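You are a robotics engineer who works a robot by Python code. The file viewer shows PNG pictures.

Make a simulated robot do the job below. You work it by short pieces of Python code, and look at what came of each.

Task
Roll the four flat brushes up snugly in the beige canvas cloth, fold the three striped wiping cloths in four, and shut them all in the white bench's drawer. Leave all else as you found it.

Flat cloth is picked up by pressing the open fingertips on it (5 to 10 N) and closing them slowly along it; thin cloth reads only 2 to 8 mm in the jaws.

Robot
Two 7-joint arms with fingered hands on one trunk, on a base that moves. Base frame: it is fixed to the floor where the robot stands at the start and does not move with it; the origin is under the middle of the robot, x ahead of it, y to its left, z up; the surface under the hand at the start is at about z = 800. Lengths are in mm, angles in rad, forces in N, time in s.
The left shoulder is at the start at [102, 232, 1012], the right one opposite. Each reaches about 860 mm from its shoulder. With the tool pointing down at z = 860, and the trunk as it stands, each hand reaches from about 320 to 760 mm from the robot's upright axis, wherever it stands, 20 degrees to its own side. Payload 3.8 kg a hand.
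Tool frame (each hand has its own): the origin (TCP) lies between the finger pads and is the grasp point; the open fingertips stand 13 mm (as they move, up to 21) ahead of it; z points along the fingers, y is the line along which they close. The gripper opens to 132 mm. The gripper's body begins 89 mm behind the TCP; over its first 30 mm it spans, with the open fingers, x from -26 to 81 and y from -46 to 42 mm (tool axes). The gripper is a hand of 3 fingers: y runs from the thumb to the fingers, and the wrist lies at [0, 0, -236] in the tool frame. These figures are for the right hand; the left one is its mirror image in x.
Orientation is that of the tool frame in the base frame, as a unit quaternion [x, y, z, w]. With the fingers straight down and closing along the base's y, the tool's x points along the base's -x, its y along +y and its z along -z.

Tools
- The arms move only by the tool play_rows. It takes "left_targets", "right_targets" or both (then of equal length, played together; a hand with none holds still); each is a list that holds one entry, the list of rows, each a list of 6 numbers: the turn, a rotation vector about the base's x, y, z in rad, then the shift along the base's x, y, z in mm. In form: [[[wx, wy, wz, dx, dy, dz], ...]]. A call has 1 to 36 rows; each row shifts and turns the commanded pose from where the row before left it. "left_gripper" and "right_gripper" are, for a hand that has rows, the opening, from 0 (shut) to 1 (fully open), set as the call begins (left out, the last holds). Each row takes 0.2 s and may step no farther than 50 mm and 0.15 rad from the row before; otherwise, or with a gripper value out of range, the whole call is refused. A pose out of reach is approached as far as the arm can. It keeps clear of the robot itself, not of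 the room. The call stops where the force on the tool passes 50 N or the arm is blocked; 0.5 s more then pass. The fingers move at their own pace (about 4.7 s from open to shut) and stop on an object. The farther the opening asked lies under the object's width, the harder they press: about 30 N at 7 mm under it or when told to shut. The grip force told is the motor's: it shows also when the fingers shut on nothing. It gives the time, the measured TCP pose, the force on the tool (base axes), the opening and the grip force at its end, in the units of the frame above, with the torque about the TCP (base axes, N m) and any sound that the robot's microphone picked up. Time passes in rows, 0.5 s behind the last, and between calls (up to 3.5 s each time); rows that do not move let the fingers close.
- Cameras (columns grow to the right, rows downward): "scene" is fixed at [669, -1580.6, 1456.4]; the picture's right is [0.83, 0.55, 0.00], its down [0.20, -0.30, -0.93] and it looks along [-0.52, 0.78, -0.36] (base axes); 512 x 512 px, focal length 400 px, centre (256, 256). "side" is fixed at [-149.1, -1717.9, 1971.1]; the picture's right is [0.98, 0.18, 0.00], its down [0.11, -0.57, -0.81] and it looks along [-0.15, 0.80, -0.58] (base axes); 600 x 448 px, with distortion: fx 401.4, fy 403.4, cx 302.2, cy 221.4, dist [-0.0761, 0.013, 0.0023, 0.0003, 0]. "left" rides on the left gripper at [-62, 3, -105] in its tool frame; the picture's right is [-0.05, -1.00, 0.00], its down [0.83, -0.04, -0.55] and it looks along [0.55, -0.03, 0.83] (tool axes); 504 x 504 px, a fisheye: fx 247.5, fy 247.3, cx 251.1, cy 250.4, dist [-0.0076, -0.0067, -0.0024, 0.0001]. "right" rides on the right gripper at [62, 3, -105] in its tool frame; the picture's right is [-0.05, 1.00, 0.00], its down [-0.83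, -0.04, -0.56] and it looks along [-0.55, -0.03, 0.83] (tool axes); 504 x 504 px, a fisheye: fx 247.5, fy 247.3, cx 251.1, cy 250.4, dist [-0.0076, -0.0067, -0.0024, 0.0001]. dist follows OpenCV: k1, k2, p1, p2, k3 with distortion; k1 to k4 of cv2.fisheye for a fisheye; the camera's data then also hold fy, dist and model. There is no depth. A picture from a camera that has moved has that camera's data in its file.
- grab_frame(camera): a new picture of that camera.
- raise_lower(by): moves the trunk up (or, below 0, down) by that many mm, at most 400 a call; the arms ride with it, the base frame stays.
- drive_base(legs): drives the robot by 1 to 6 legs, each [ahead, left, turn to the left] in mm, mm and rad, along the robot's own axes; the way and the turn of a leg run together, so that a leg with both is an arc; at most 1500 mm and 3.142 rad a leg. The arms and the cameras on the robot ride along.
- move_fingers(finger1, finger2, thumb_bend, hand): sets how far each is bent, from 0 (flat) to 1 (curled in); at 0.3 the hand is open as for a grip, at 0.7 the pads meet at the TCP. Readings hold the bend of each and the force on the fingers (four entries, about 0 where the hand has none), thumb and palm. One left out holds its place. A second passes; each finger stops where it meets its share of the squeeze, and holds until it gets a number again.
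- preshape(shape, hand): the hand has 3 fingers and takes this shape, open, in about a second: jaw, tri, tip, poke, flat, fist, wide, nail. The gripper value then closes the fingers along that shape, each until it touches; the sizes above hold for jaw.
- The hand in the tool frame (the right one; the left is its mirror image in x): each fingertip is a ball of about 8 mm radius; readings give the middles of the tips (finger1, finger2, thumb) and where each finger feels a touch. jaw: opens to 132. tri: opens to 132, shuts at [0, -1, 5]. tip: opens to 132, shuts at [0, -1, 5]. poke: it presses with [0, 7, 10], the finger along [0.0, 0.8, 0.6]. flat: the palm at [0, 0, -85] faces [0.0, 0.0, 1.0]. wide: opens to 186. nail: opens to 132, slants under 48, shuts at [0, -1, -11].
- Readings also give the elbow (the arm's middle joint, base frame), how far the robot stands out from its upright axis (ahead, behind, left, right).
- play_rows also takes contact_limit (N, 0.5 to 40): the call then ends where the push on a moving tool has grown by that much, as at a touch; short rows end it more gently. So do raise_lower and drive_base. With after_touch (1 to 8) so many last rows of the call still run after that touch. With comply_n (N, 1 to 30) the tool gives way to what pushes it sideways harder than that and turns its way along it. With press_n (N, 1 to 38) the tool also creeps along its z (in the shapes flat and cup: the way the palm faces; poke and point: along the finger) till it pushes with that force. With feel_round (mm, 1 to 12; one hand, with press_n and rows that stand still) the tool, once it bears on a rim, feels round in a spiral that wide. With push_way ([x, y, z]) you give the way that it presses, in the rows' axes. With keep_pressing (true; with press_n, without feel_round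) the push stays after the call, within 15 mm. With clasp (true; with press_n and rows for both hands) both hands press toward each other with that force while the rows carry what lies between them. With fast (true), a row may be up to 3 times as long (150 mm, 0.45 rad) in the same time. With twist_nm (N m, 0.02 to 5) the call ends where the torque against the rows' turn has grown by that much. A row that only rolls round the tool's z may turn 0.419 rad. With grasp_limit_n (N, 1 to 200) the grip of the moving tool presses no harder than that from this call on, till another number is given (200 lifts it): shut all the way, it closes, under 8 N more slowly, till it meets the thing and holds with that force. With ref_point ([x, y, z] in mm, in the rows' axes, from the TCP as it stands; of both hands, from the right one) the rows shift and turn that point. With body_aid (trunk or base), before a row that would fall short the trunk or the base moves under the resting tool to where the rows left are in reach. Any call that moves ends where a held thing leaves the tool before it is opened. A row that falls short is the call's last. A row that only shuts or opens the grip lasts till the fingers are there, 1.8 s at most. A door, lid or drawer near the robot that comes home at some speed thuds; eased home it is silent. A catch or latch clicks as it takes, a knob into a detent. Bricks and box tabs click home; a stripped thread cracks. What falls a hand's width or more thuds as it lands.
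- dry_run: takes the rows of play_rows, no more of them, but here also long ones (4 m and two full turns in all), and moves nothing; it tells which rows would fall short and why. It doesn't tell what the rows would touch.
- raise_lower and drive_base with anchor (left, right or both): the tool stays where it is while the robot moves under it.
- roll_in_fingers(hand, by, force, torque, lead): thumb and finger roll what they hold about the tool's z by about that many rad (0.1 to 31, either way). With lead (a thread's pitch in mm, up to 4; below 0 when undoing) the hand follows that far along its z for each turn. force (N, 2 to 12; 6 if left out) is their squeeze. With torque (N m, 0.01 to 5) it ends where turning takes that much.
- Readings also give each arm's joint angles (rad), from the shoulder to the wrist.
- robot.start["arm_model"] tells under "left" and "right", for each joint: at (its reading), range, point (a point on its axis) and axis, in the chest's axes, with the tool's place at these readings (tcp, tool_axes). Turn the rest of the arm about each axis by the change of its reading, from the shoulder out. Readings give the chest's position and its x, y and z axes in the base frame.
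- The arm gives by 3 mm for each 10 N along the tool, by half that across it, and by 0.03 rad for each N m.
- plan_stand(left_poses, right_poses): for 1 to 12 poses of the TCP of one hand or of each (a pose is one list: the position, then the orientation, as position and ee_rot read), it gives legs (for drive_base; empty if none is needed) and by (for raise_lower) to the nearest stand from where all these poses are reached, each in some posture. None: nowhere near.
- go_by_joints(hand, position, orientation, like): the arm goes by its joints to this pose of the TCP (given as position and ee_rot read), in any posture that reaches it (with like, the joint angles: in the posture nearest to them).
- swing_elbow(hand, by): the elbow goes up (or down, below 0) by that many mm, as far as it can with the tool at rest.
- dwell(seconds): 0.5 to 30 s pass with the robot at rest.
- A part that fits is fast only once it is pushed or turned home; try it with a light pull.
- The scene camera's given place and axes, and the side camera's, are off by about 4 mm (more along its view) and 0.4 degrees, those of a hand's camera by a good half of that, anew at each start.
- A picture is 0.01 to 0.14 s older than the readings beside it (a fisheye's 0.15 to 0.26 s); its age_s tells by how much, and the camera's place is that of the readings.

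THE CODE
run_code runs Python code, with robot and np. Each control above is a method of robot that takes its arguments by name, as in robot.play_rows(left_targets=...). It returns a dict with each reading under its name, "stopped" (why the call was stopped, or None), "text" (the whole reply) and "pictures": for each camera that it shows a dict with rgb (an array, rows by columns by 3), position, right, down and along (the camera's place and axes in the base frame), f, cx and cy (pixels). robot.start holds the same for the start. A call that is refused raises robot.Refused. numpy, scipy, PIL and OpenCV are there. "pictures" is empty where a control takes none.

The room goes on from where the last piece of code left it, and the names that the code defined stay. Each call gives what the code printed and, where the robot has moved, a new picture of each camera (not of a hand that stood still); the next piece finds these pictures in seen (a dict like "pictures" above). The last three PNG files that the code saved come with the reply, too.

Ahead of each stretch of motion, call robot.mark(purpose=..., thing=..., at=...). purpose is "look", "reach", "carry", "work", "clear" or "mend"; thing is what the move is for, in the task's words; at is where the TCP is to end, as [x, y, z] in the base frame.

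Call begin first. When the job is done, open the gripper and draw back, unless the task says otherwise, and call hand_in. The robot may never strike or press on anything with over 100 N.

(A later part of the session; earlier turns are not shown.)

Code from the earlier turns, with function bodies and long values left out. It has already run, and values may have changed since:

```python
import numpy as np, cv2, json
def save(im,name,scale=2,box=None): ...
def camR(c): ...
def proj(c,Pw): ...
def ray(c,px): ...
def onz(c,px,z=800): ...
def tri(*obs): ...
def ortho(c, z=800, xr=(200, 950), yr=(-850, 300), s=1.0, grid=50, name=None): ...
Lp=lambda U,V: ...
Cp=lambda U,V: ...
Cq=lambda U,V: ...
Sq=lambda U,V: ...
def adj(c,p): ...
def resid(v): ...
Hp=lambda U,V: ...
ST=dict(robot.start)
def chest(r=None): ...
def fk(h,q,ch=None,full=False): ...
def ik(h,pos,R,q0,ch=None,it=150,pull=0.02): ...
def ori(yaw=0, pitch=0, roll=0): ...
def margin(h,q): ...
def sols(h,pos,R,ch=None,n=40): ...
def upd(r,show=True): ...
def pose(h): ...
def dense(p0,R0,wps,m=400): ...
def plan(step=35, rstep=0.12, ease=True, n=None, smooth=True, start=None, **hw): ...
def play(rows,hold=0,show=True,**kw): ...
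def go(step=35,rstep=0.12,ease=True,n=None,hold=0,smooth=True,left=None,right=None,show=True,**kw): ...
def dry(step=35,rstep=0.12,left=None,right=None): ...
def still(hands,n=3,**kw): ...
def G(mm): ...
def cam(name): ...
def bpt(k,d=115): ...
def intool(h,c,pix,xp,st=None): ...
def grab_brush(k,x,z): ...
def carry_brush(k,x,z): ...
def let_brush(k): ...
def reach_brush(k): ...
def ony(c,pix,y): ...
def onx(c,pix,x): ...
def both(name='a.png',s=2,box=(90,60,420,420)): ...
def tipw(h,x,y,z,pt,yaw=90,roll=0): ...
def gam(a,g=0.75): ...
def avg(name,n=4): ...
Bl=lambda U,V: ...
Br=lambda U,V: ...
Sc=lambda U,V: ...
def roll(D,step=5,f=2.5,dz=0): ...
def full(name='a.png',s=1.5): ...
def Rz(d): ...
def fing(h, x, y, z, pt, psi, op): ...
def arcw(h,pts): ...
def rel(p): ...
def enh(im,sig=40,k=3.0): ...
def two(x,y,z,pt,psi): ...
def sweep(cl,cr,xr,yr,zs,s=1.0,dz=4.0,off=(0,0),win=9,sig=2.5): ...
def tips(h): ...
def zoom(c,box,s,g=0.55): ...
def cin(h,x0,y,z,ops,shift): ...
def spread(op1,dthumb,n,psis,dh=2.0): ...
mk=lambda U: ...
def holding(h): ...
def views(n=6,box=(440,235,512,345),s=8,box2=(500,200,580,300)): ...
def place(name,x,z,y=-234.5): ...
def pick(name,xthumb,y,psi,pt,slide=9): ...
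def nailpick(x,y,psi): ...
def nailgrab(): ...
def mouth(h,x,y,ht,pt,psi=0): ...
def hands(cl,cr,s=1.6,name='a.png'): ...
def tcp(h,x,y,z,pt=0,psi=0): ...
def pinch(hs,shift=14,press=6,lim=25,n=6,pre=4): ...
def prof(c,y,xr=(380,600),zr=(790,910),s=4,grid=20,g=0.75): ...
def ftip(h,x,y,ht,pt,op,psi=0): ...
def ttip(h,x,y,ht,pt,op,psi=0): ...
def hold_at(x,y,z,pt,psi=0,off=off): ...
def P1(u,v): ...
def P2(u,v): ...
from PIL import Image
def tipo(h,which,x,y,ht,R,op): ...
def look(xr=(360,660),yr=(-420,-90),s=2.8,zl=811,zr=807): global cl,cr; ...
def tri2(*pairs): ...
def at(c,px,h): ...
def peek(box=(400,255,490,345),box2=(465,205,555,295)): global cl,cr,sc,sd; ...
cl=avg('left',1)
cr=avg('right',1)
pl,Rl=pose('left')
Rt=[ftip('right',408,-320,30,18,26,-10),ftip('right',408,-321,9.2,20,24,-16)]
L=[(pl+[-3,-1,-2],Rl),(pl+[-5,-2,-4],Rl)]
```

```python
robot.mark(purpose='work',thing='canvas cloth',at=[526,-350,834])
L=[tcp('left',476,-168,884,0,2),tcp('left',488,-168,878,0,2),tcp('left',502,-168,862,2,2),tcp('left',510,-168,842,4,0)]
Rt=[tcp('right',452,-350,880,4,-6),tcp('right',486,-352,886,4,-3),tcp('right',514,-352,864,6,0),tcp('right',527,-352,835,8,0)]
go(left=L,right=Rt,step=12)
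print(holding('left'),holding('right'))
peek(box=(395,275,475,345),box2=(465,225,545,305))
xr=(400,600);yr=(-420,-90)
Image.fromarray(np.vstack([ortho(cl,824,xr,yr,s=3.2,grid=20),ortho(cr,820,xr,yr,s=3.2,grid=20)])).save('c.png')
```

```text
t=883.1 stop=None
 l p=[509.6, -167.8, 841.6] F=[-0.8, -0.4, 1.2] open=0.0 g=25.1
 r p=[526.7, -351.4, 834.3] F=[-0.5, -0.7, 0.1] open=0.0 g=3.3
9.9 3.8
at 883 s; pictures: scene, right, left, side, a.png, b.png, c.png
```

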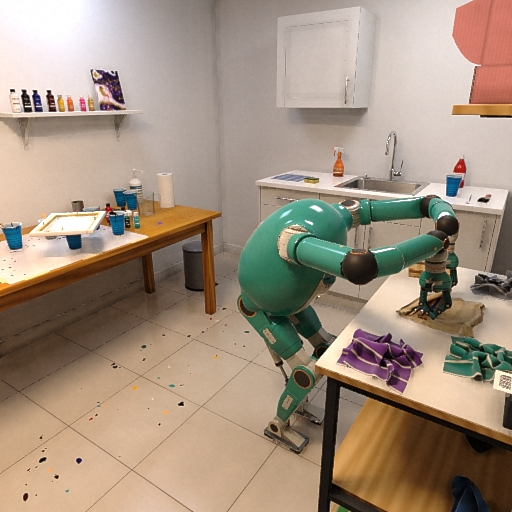

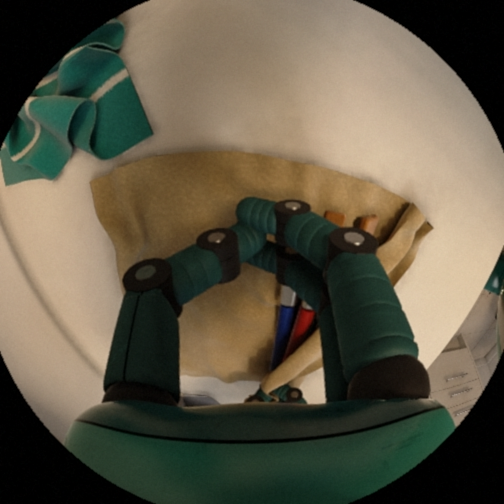

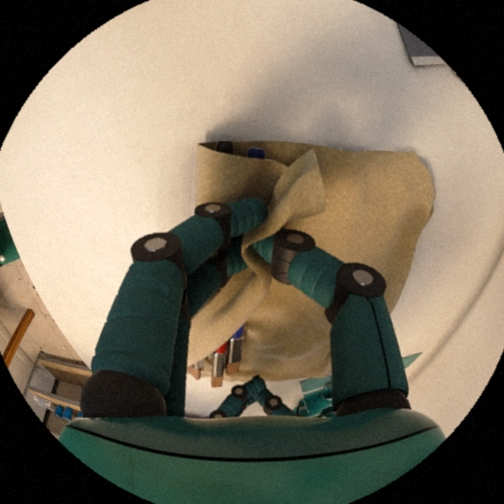

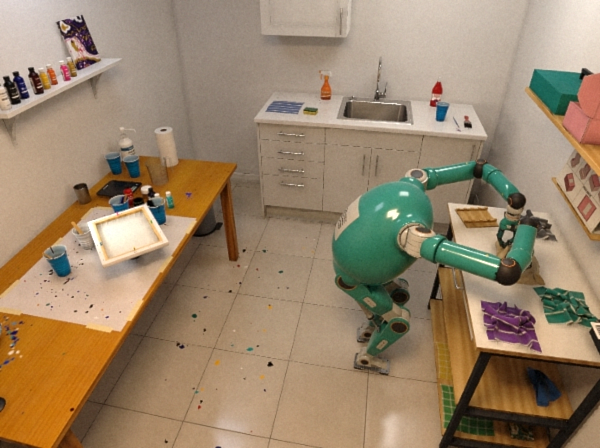

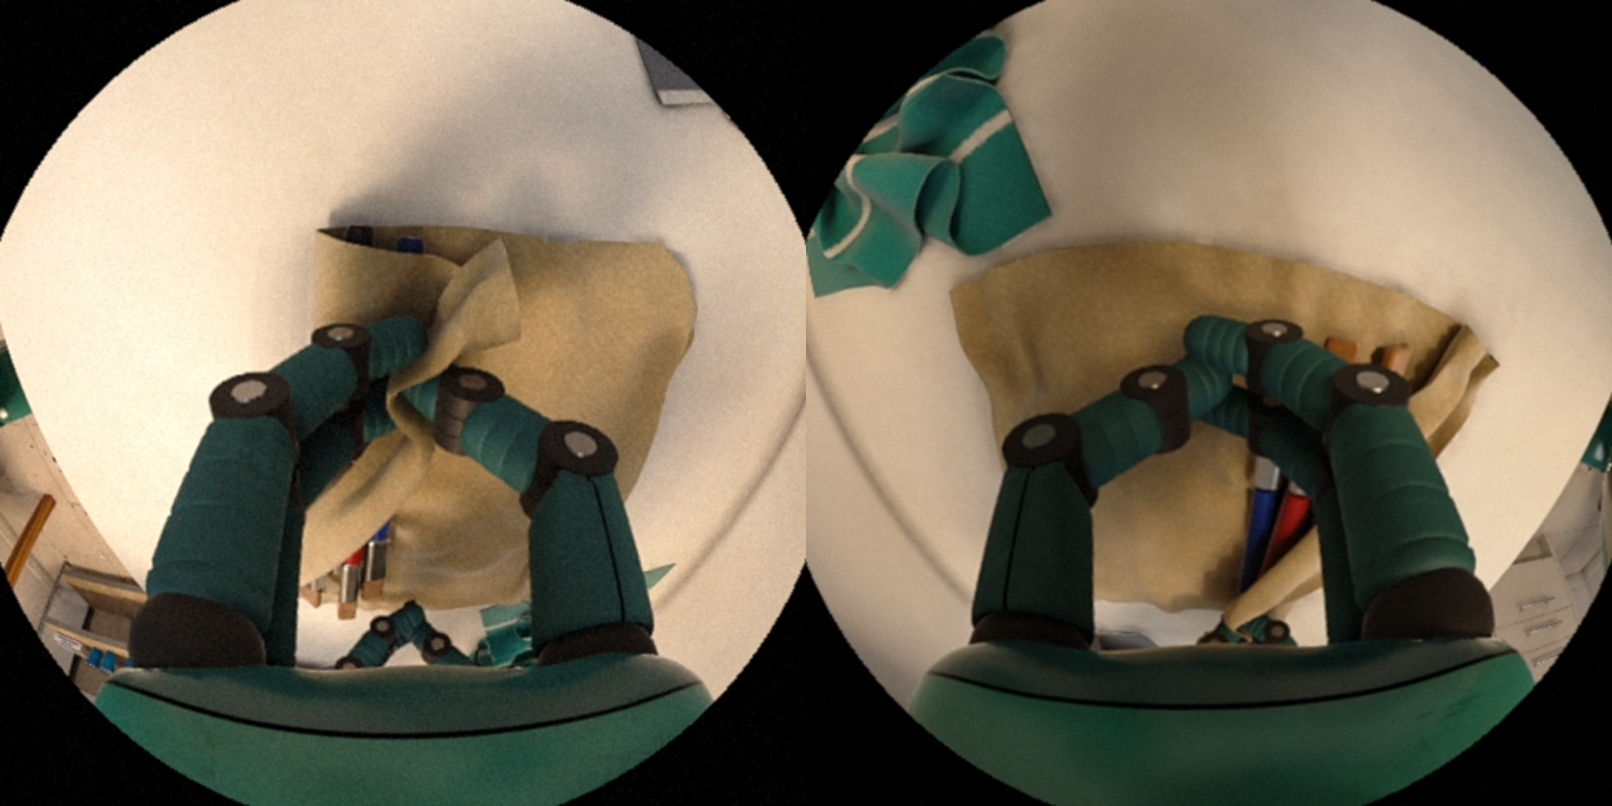

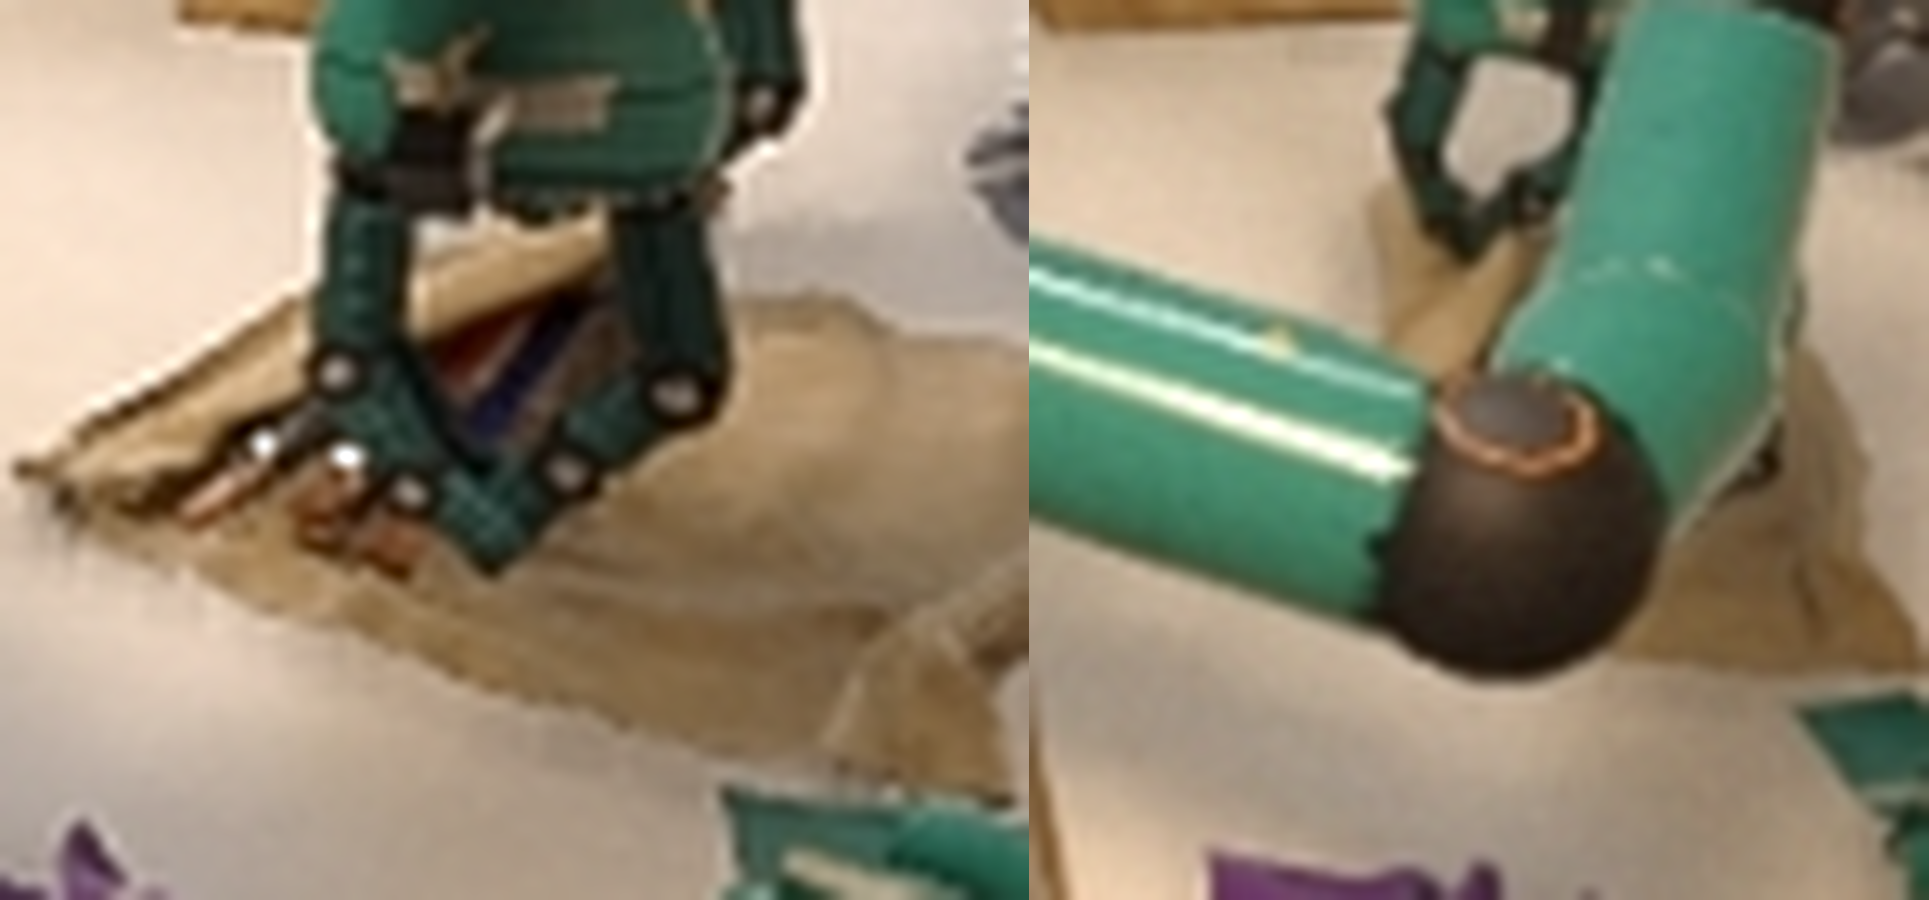

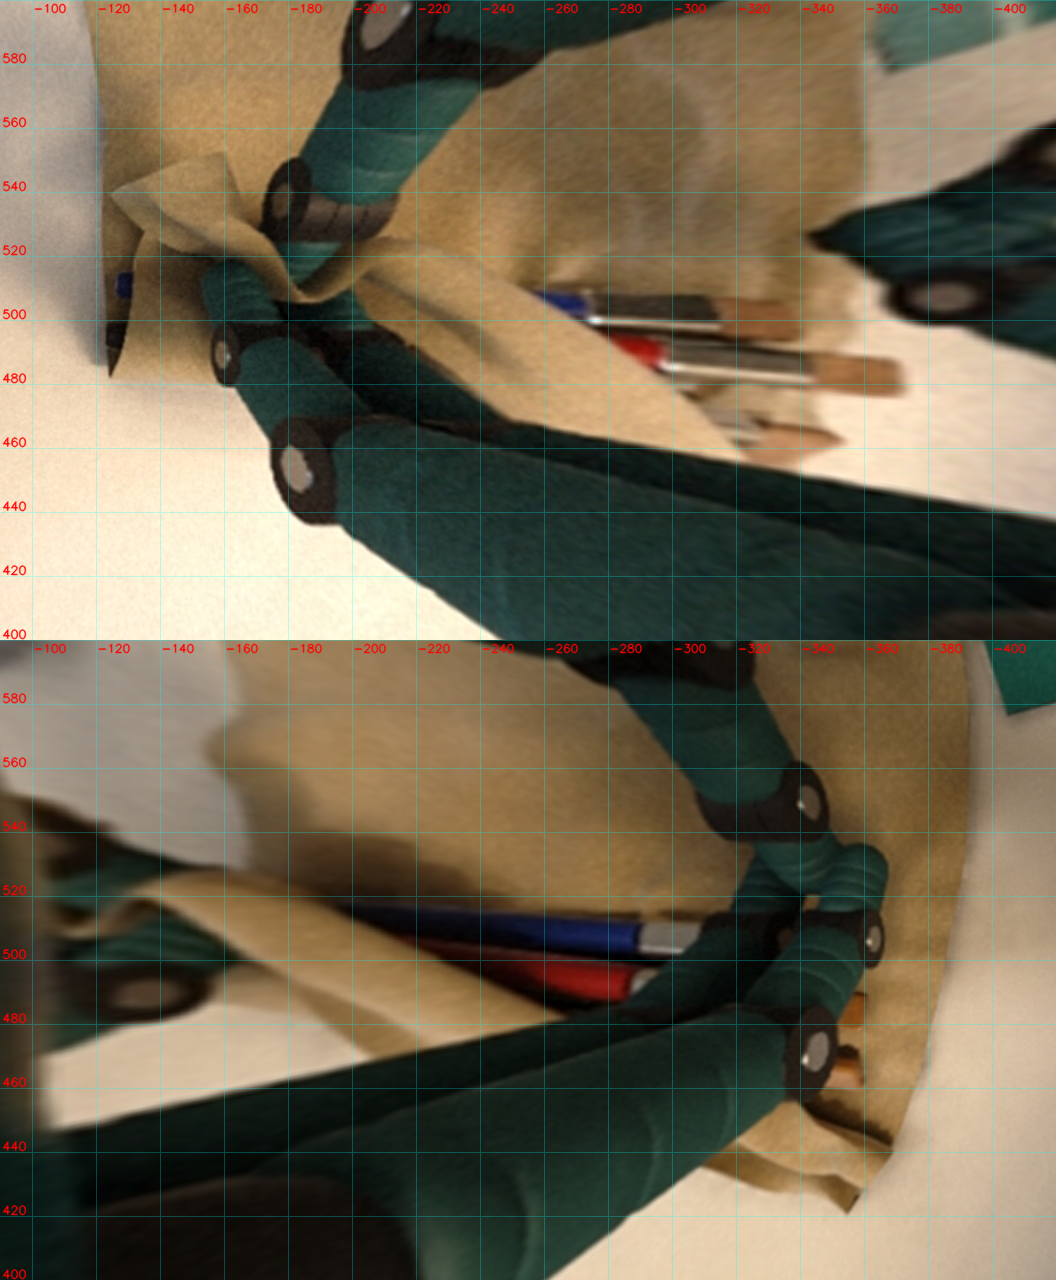

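```python
robot.mark(purpose='mend',thing='canvas cloth',at=[425,-305,850])
Rt=[tcp('right',520,-350,868,10,0),tcp('right',465,-330,880,22,-10),ftip('right',412,-298,30,32,30,-20)]
dry(right=Rt,step=25)
go(right=Rt,step=25,right_gripper=G(30))
print(tips('right').round(1))
peek(box=(385,275,465,345),box2=(455,225,535,305))
cl=avg('left',2); cr=avg('right',3)
Image.fromarray(np.hstack([zoom(cl,(130,200,330,420),4.3,0.9),zoom(cr,(130,170,350,390),4.3,0.75)])).save('a.png')
```

```text
8 rows: every row is in reach
right fingertips at the last pose, as now bent (base frame): [[424.0, -315.0, 846.0], [432.0, -293.0, 845.0], [430.0, -304.0, 850.0]]
t=885.2 stop=None
 l p=[509.7, -168.0, 841.6] F=[-0.4, 0.1, 1.1] open=0.0 g=24.7
 r p=[428.0, -304.1, 850.3] F=[-0.6, -0.7, 0.0] open=29.6 g=0.0
[[ 408.4 -310.1  834.4]
 [ 415.6 -286.6  832.2]
 [ 449.5 -312.3  858.7]]
at 885 s; pictures: scene, right, side, b.png, a.png
```

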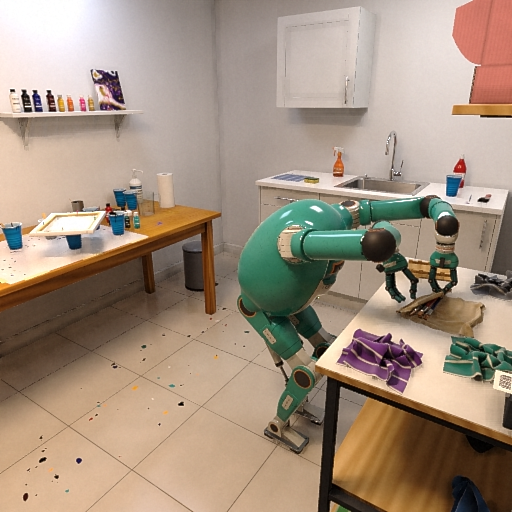

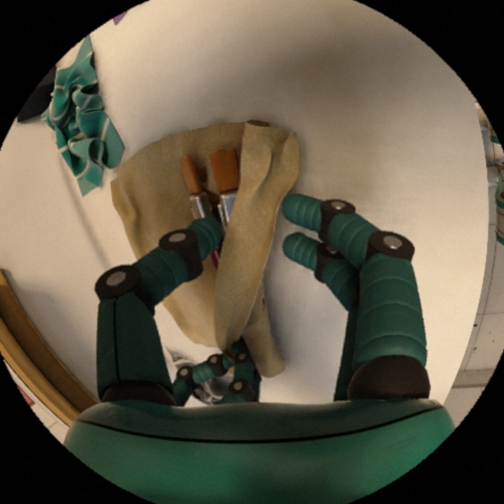

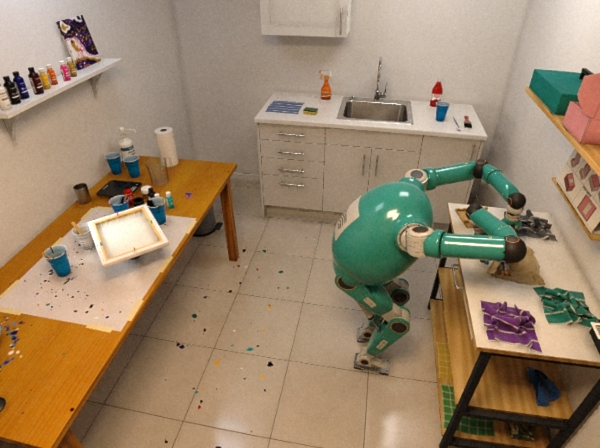

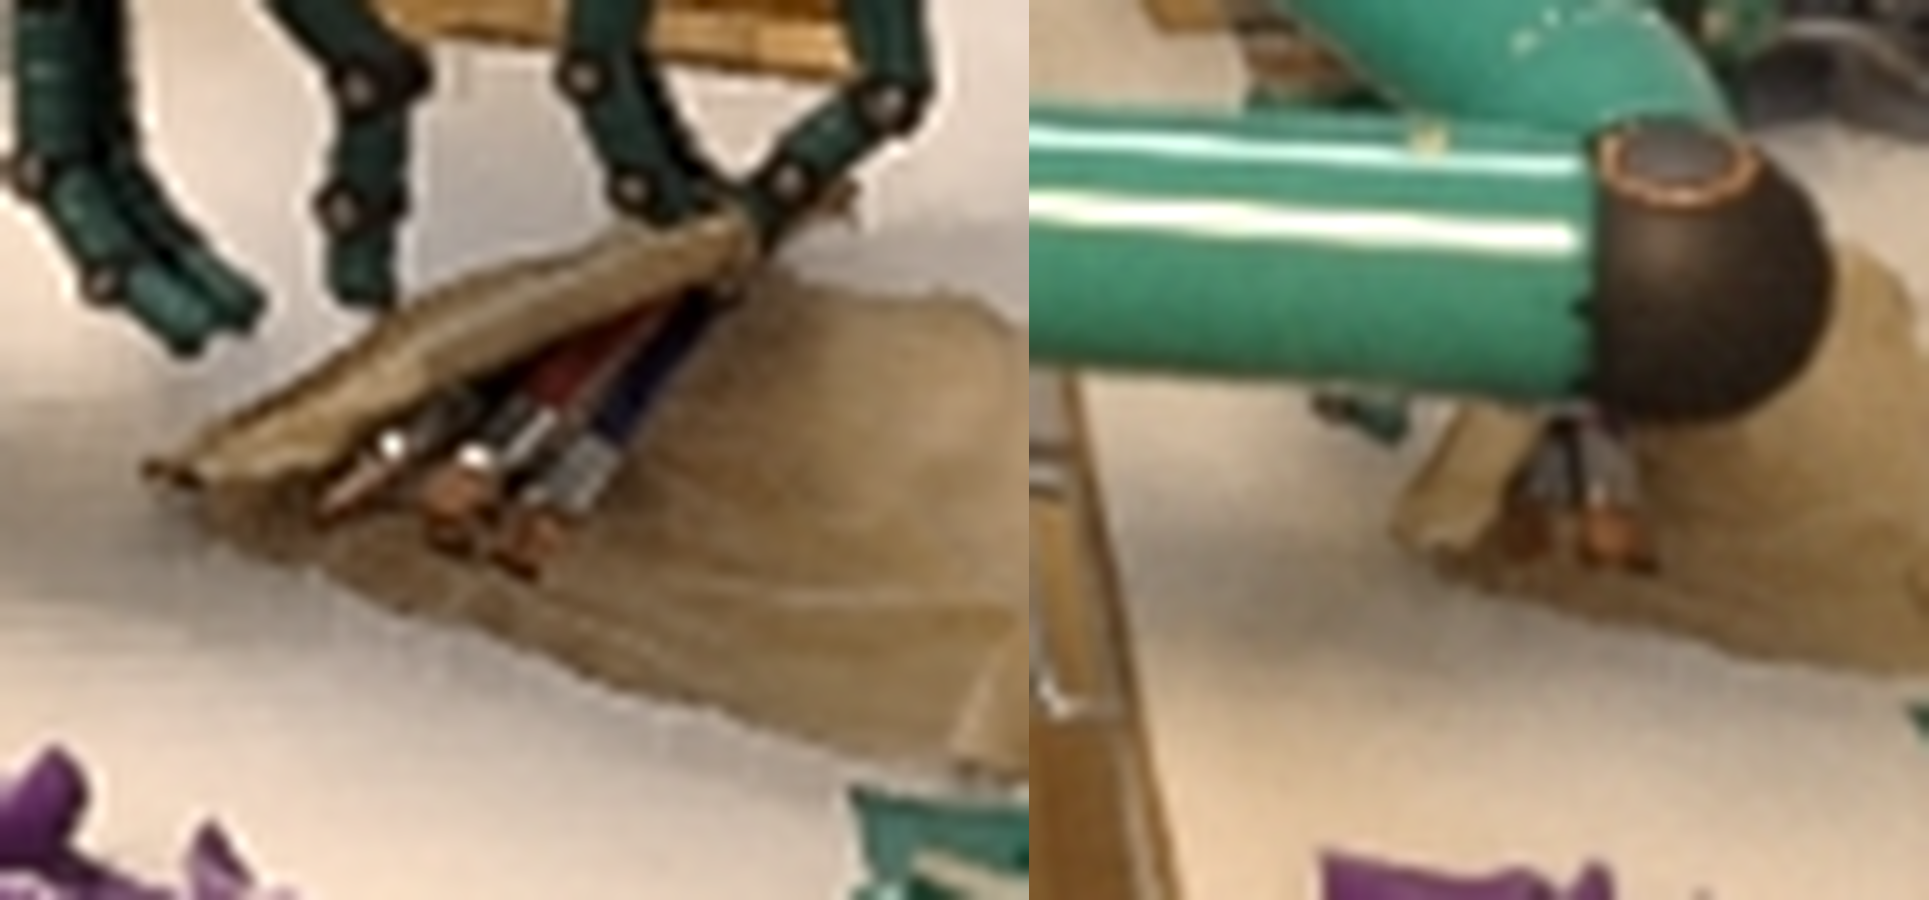

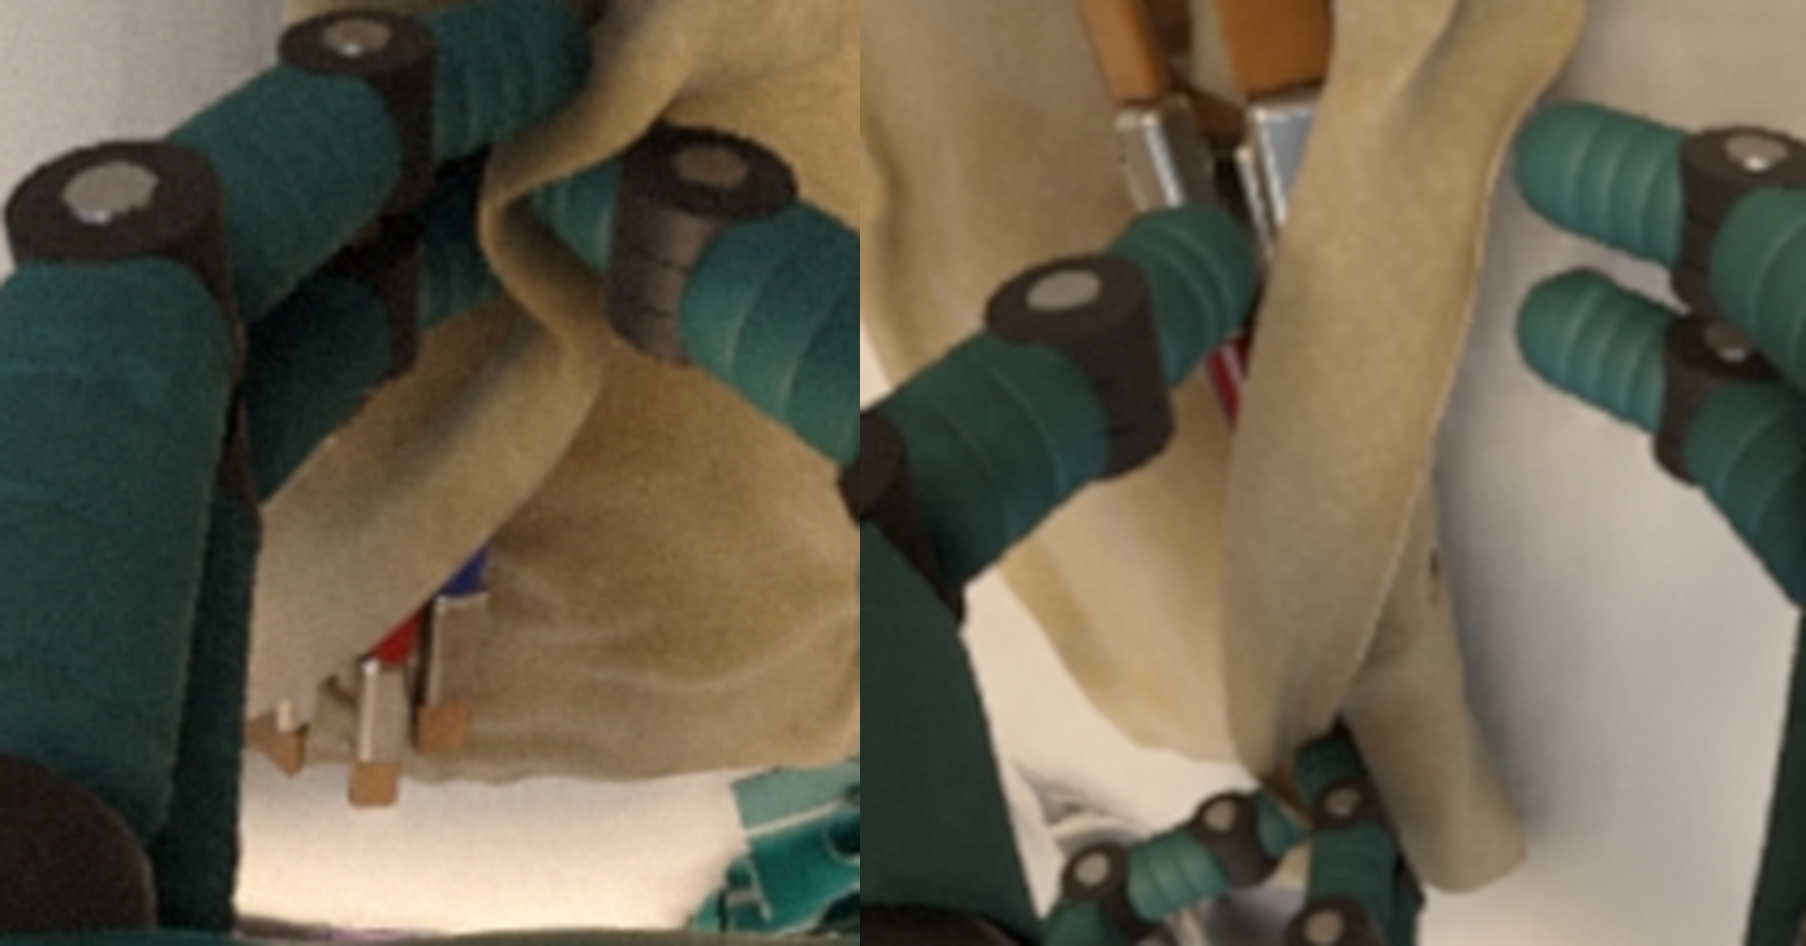

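```python
def curve3d(c1,pts1,c2,poly2,zmin=800,zmax=900):
    poly2=np.array(poly2,float); seg=np.vstack([np.linspace(poly2[i],poly2[i+1],30) for i in range(len(poly2)-1)])
    out=[]
    for px in pts1:
        zs=np.arange(zmin,zmax,0.5); Pp=np.array([onz(c1,px,z)[:3] for z in zs])
        uv=proj(c2,Pp); d=np.linalg.norm(uv[:,None]-seg[None],axis=2).min(1); i=d.argmin()
        out.append(np.r_[Pp[i].round(1),round(d[i],2)])
    return np.array(out)
sc=avg('scene',4)
e1=[((X-860)/4.3+130-.4,Y/4.3+170-.4) for X,Y in((1585,20),(1510,130),(1478,260),(1440,410),(1400,550),(1360,670))]
e2=[(X/12.857+385-.46,Y/12.857+275-.46) for X,Y in((145,465),(215,455),(280,405),(350,360),(400,300),(480,270),(560,250),(640,225),(730,205))]
print(curve3d(cr,e1,sc,e2))
k1=[((X-860)/4.3+130-.4,Y/4.3+170-.4) for X,Y in((1335,20),(1310,150),(1265,300),(1230,470),(1222,640))]
k2=[(X/12.857+385-.46,Y/12.857+275-.46) for X,Y in((270,490),(330,460),(380,415),(480,365),(580,325),(680,290),(745,265))]
print(curve3d(cr,k1,sc,k2))
print(proj(sc,tips('right')), (np.array([[190,330],[235,305],[358,280]])/12.857+[385,275]-.46))
```

```text
[[ 4.148e+02 -3.220e+02  8.060e+02  1.000e-02]
 [ 4.260e+02 -3.110e+02  8.155e+02  5.000e-02]
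 [ 4.343e+02 -2.947e+02  8.210e+02  5.000e-02]
 [ 4.430e+02 -2.755e+02  8.300e+02  1.000e-01]
 [ 4.539e+02 -2.548e+02  8.380e+02  9.000e-02]
 [ 4.729e+02 -2.272e+02  8.405e+02  1.100e-01]]
[[ 4.458e+02 -3.324e+02  8.180e+02  3.000e-02]
 [ 4.533e+02 -3.161e+02  8.245e+02  5.000e-02]
 [ 4.662e+02 -2.966e+02  8.320e+02  1.500e-01]
 [ 4.852e+02 -2.684e+02  8.375e+02  9.000e-02]
 [ 5.090e+02 -2.276e+02  8.405e+02  8.000e-02]]
[[400.38889082 300.66793883]
 [404.33213213 299.09493461]
 [413.92454404 297.4511819 ]] [[399.31794198 300.20695186]
 [402.81798087 298.26248581]
 [412.38475383 296.31801976]]
at 885 s; pictures: none, as the robot has not moved
```

```python
e2b=np.array(e2)+[1.3,0.8]; print(curve3d(cr,e1,sc,e2b))
robot.mark(purpose='reach',thing='canvas cloth',at=[460,-292,833])
Rt=[ftip('right',413,-279,16,35,33,-24),ftip('right',420,-274,10,35,33,-25),ftip('right',446,-285,10.5,35,33,-25)]
dry(right=Rt,step=10)
go(right=Rt,step=10,right_gripper=G(33))
print(tips('right').round(1),ST['right_finger forces'])
peek(box=(385,275,465,345),box2=(455,225,535,305))
```

```text
[[ 4.162e+02 -3.215e+02  8.030e+02  8.000e-02]
 [ 4.288e+02 -3.098e+02  8.110e+02  8.000e-02]
 [ 4.372e+02 -2.931e+02  8.170e+02  9.000e-02]
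 [ 4.468e+02 -2.727e+02  8.255e+02  7.000e-02]
 [ 4.575e+02 -2.517e+02  8.345e+02  5.000e-02]
 [ 4.773e+02 -2.230e+02  8.370e+02  8.000e-02]]
8 rows: every row is in reach
right fingertips at the last pose, as now bent (base frame): [[442.0, -296.0, 813.0], [452.0, -274.0, 812.0], [482.0, -301.0, 841.0]]
t=887.1 stop=None
 l p=[509.7, -167.8, 841.4] F=[-0.2, 0.1, 1.0] open=0.0 g=24.6
 r p=[462.1, -292.6, 830.1] F=[-0.7, -0.6, -0.2] open=31.6 g=0.1
[[ 441.8 -296.4  812.2]
 [ 451.5 -274.1  811.2]
 [ 483.2 -302.5  842.3]] [0.0, 0.0, 0.0, 0.0, 0.0, 0.0]
at 887 s; pictures: scene, right, side, a.png, b.png
```

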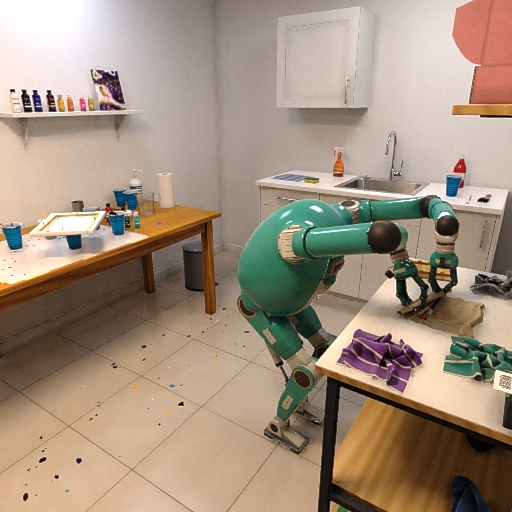

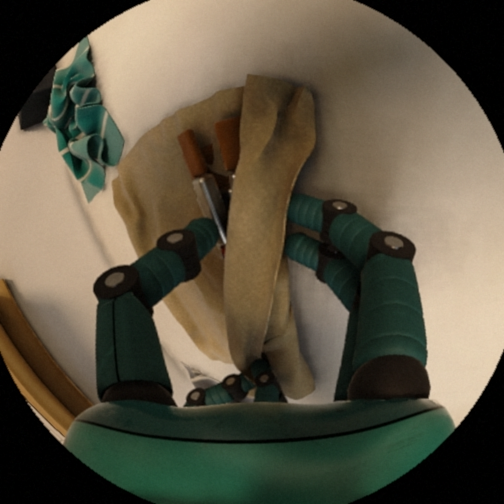

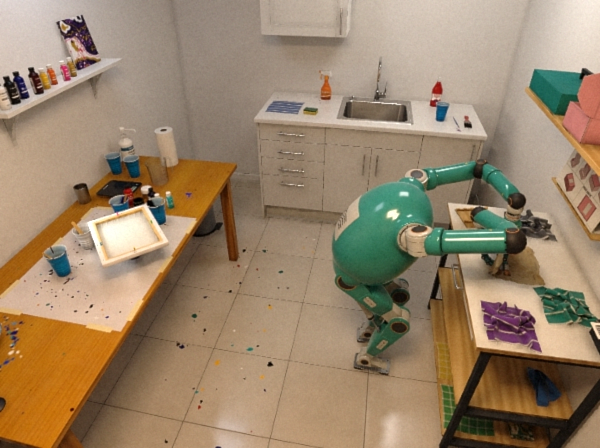

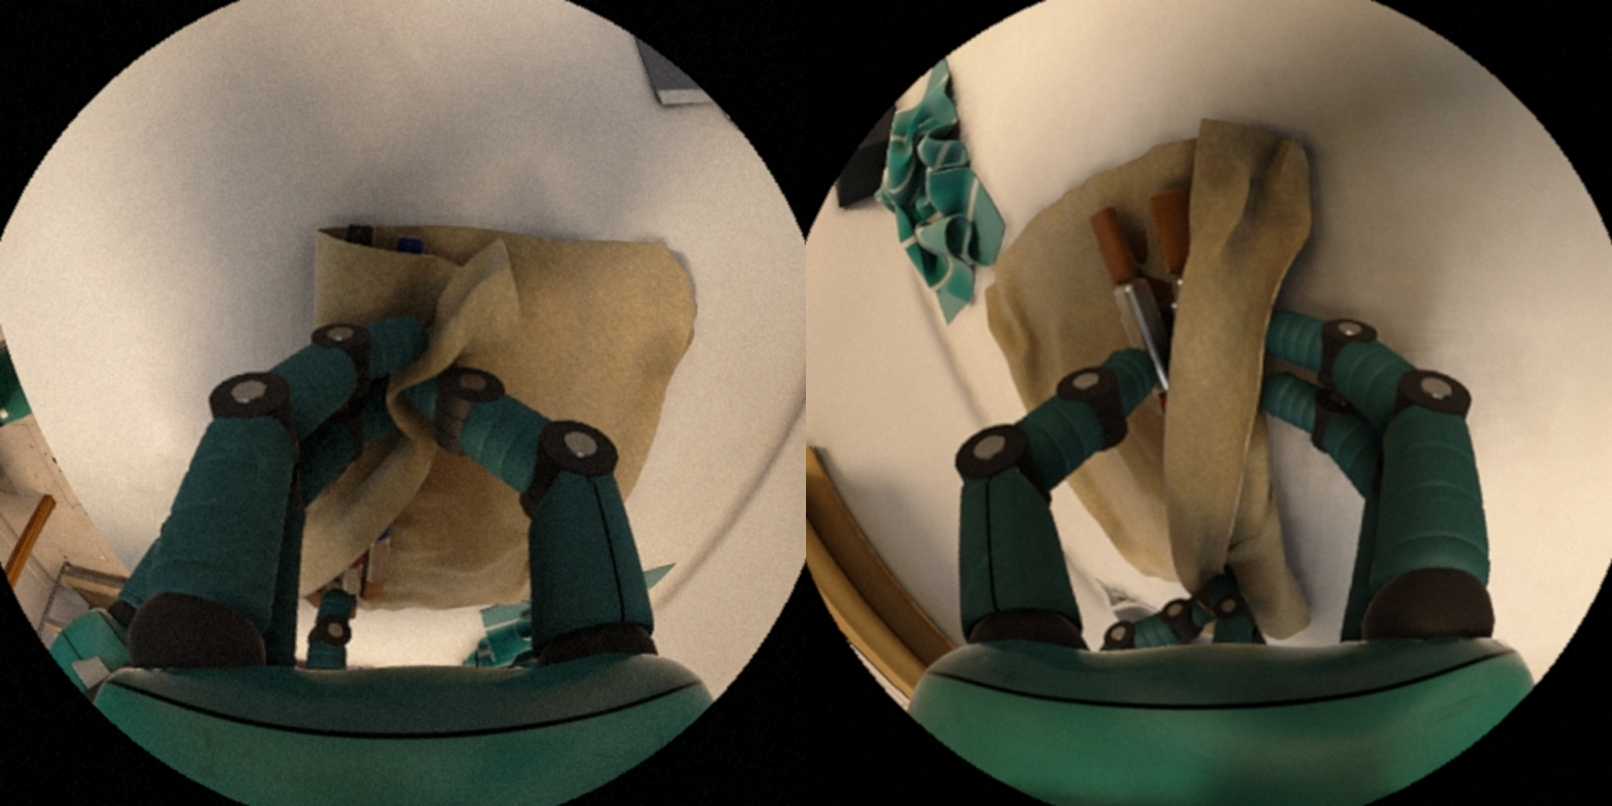

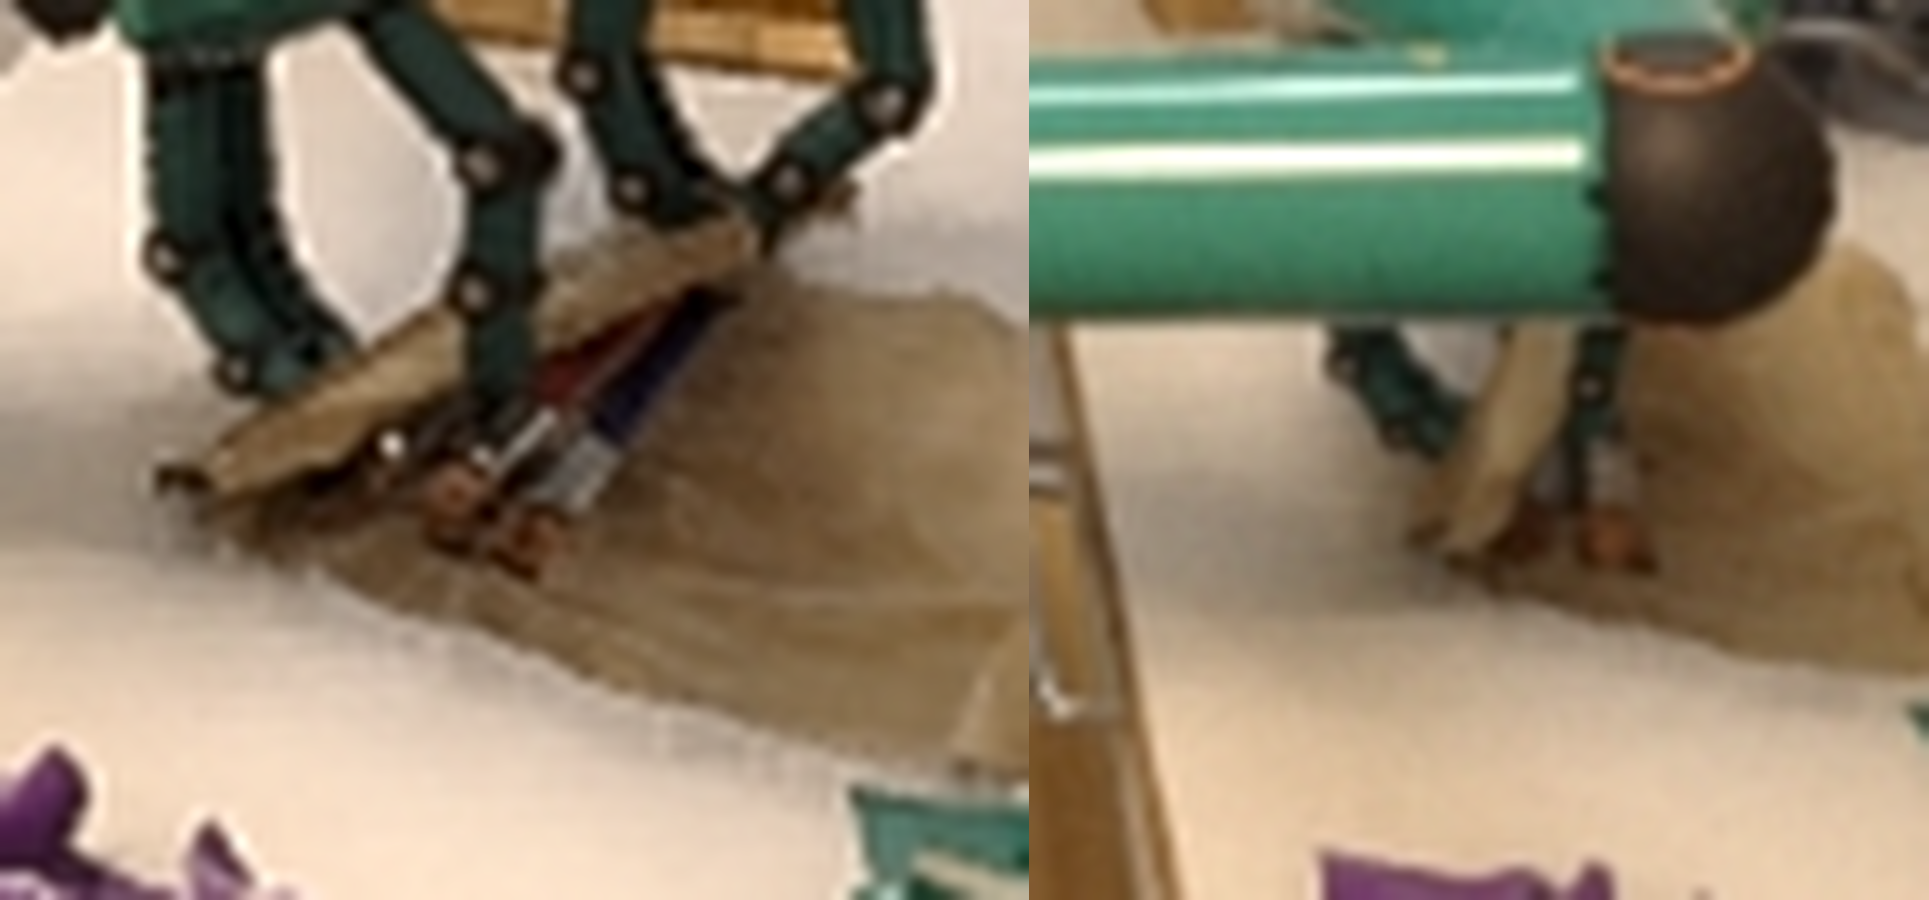

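```python
p,R=pose('right')
go(right=[(p+[-3,-5,5],R),(p+[-7,-9,7],R)],n=5,ease=False,hold=4,right_gripper=0,grasp_limit_n=25)
print(holding('right'),ST['right_fingertips'])
peek(box=(385,275,465,345),box2=(455,225,535,305))
```

```text
t=889.2 stop=None
 l p=[509.6, -168.0, 841.4] F=[-0.5, -0.3, 1.0] open=0.0 g=25.2
 r p=[455.2, -301.2, 837.8] F=[-0.4, 0.0, -0.2] open=0.0 g=25.3
12.3 [[12.4, 5.1, 5.0], [-12.2, 7.1, 6.8], [0.6, -6.2, 5.5]]
at 890 s; pictures: scene, right, side, a.png, b.png
```

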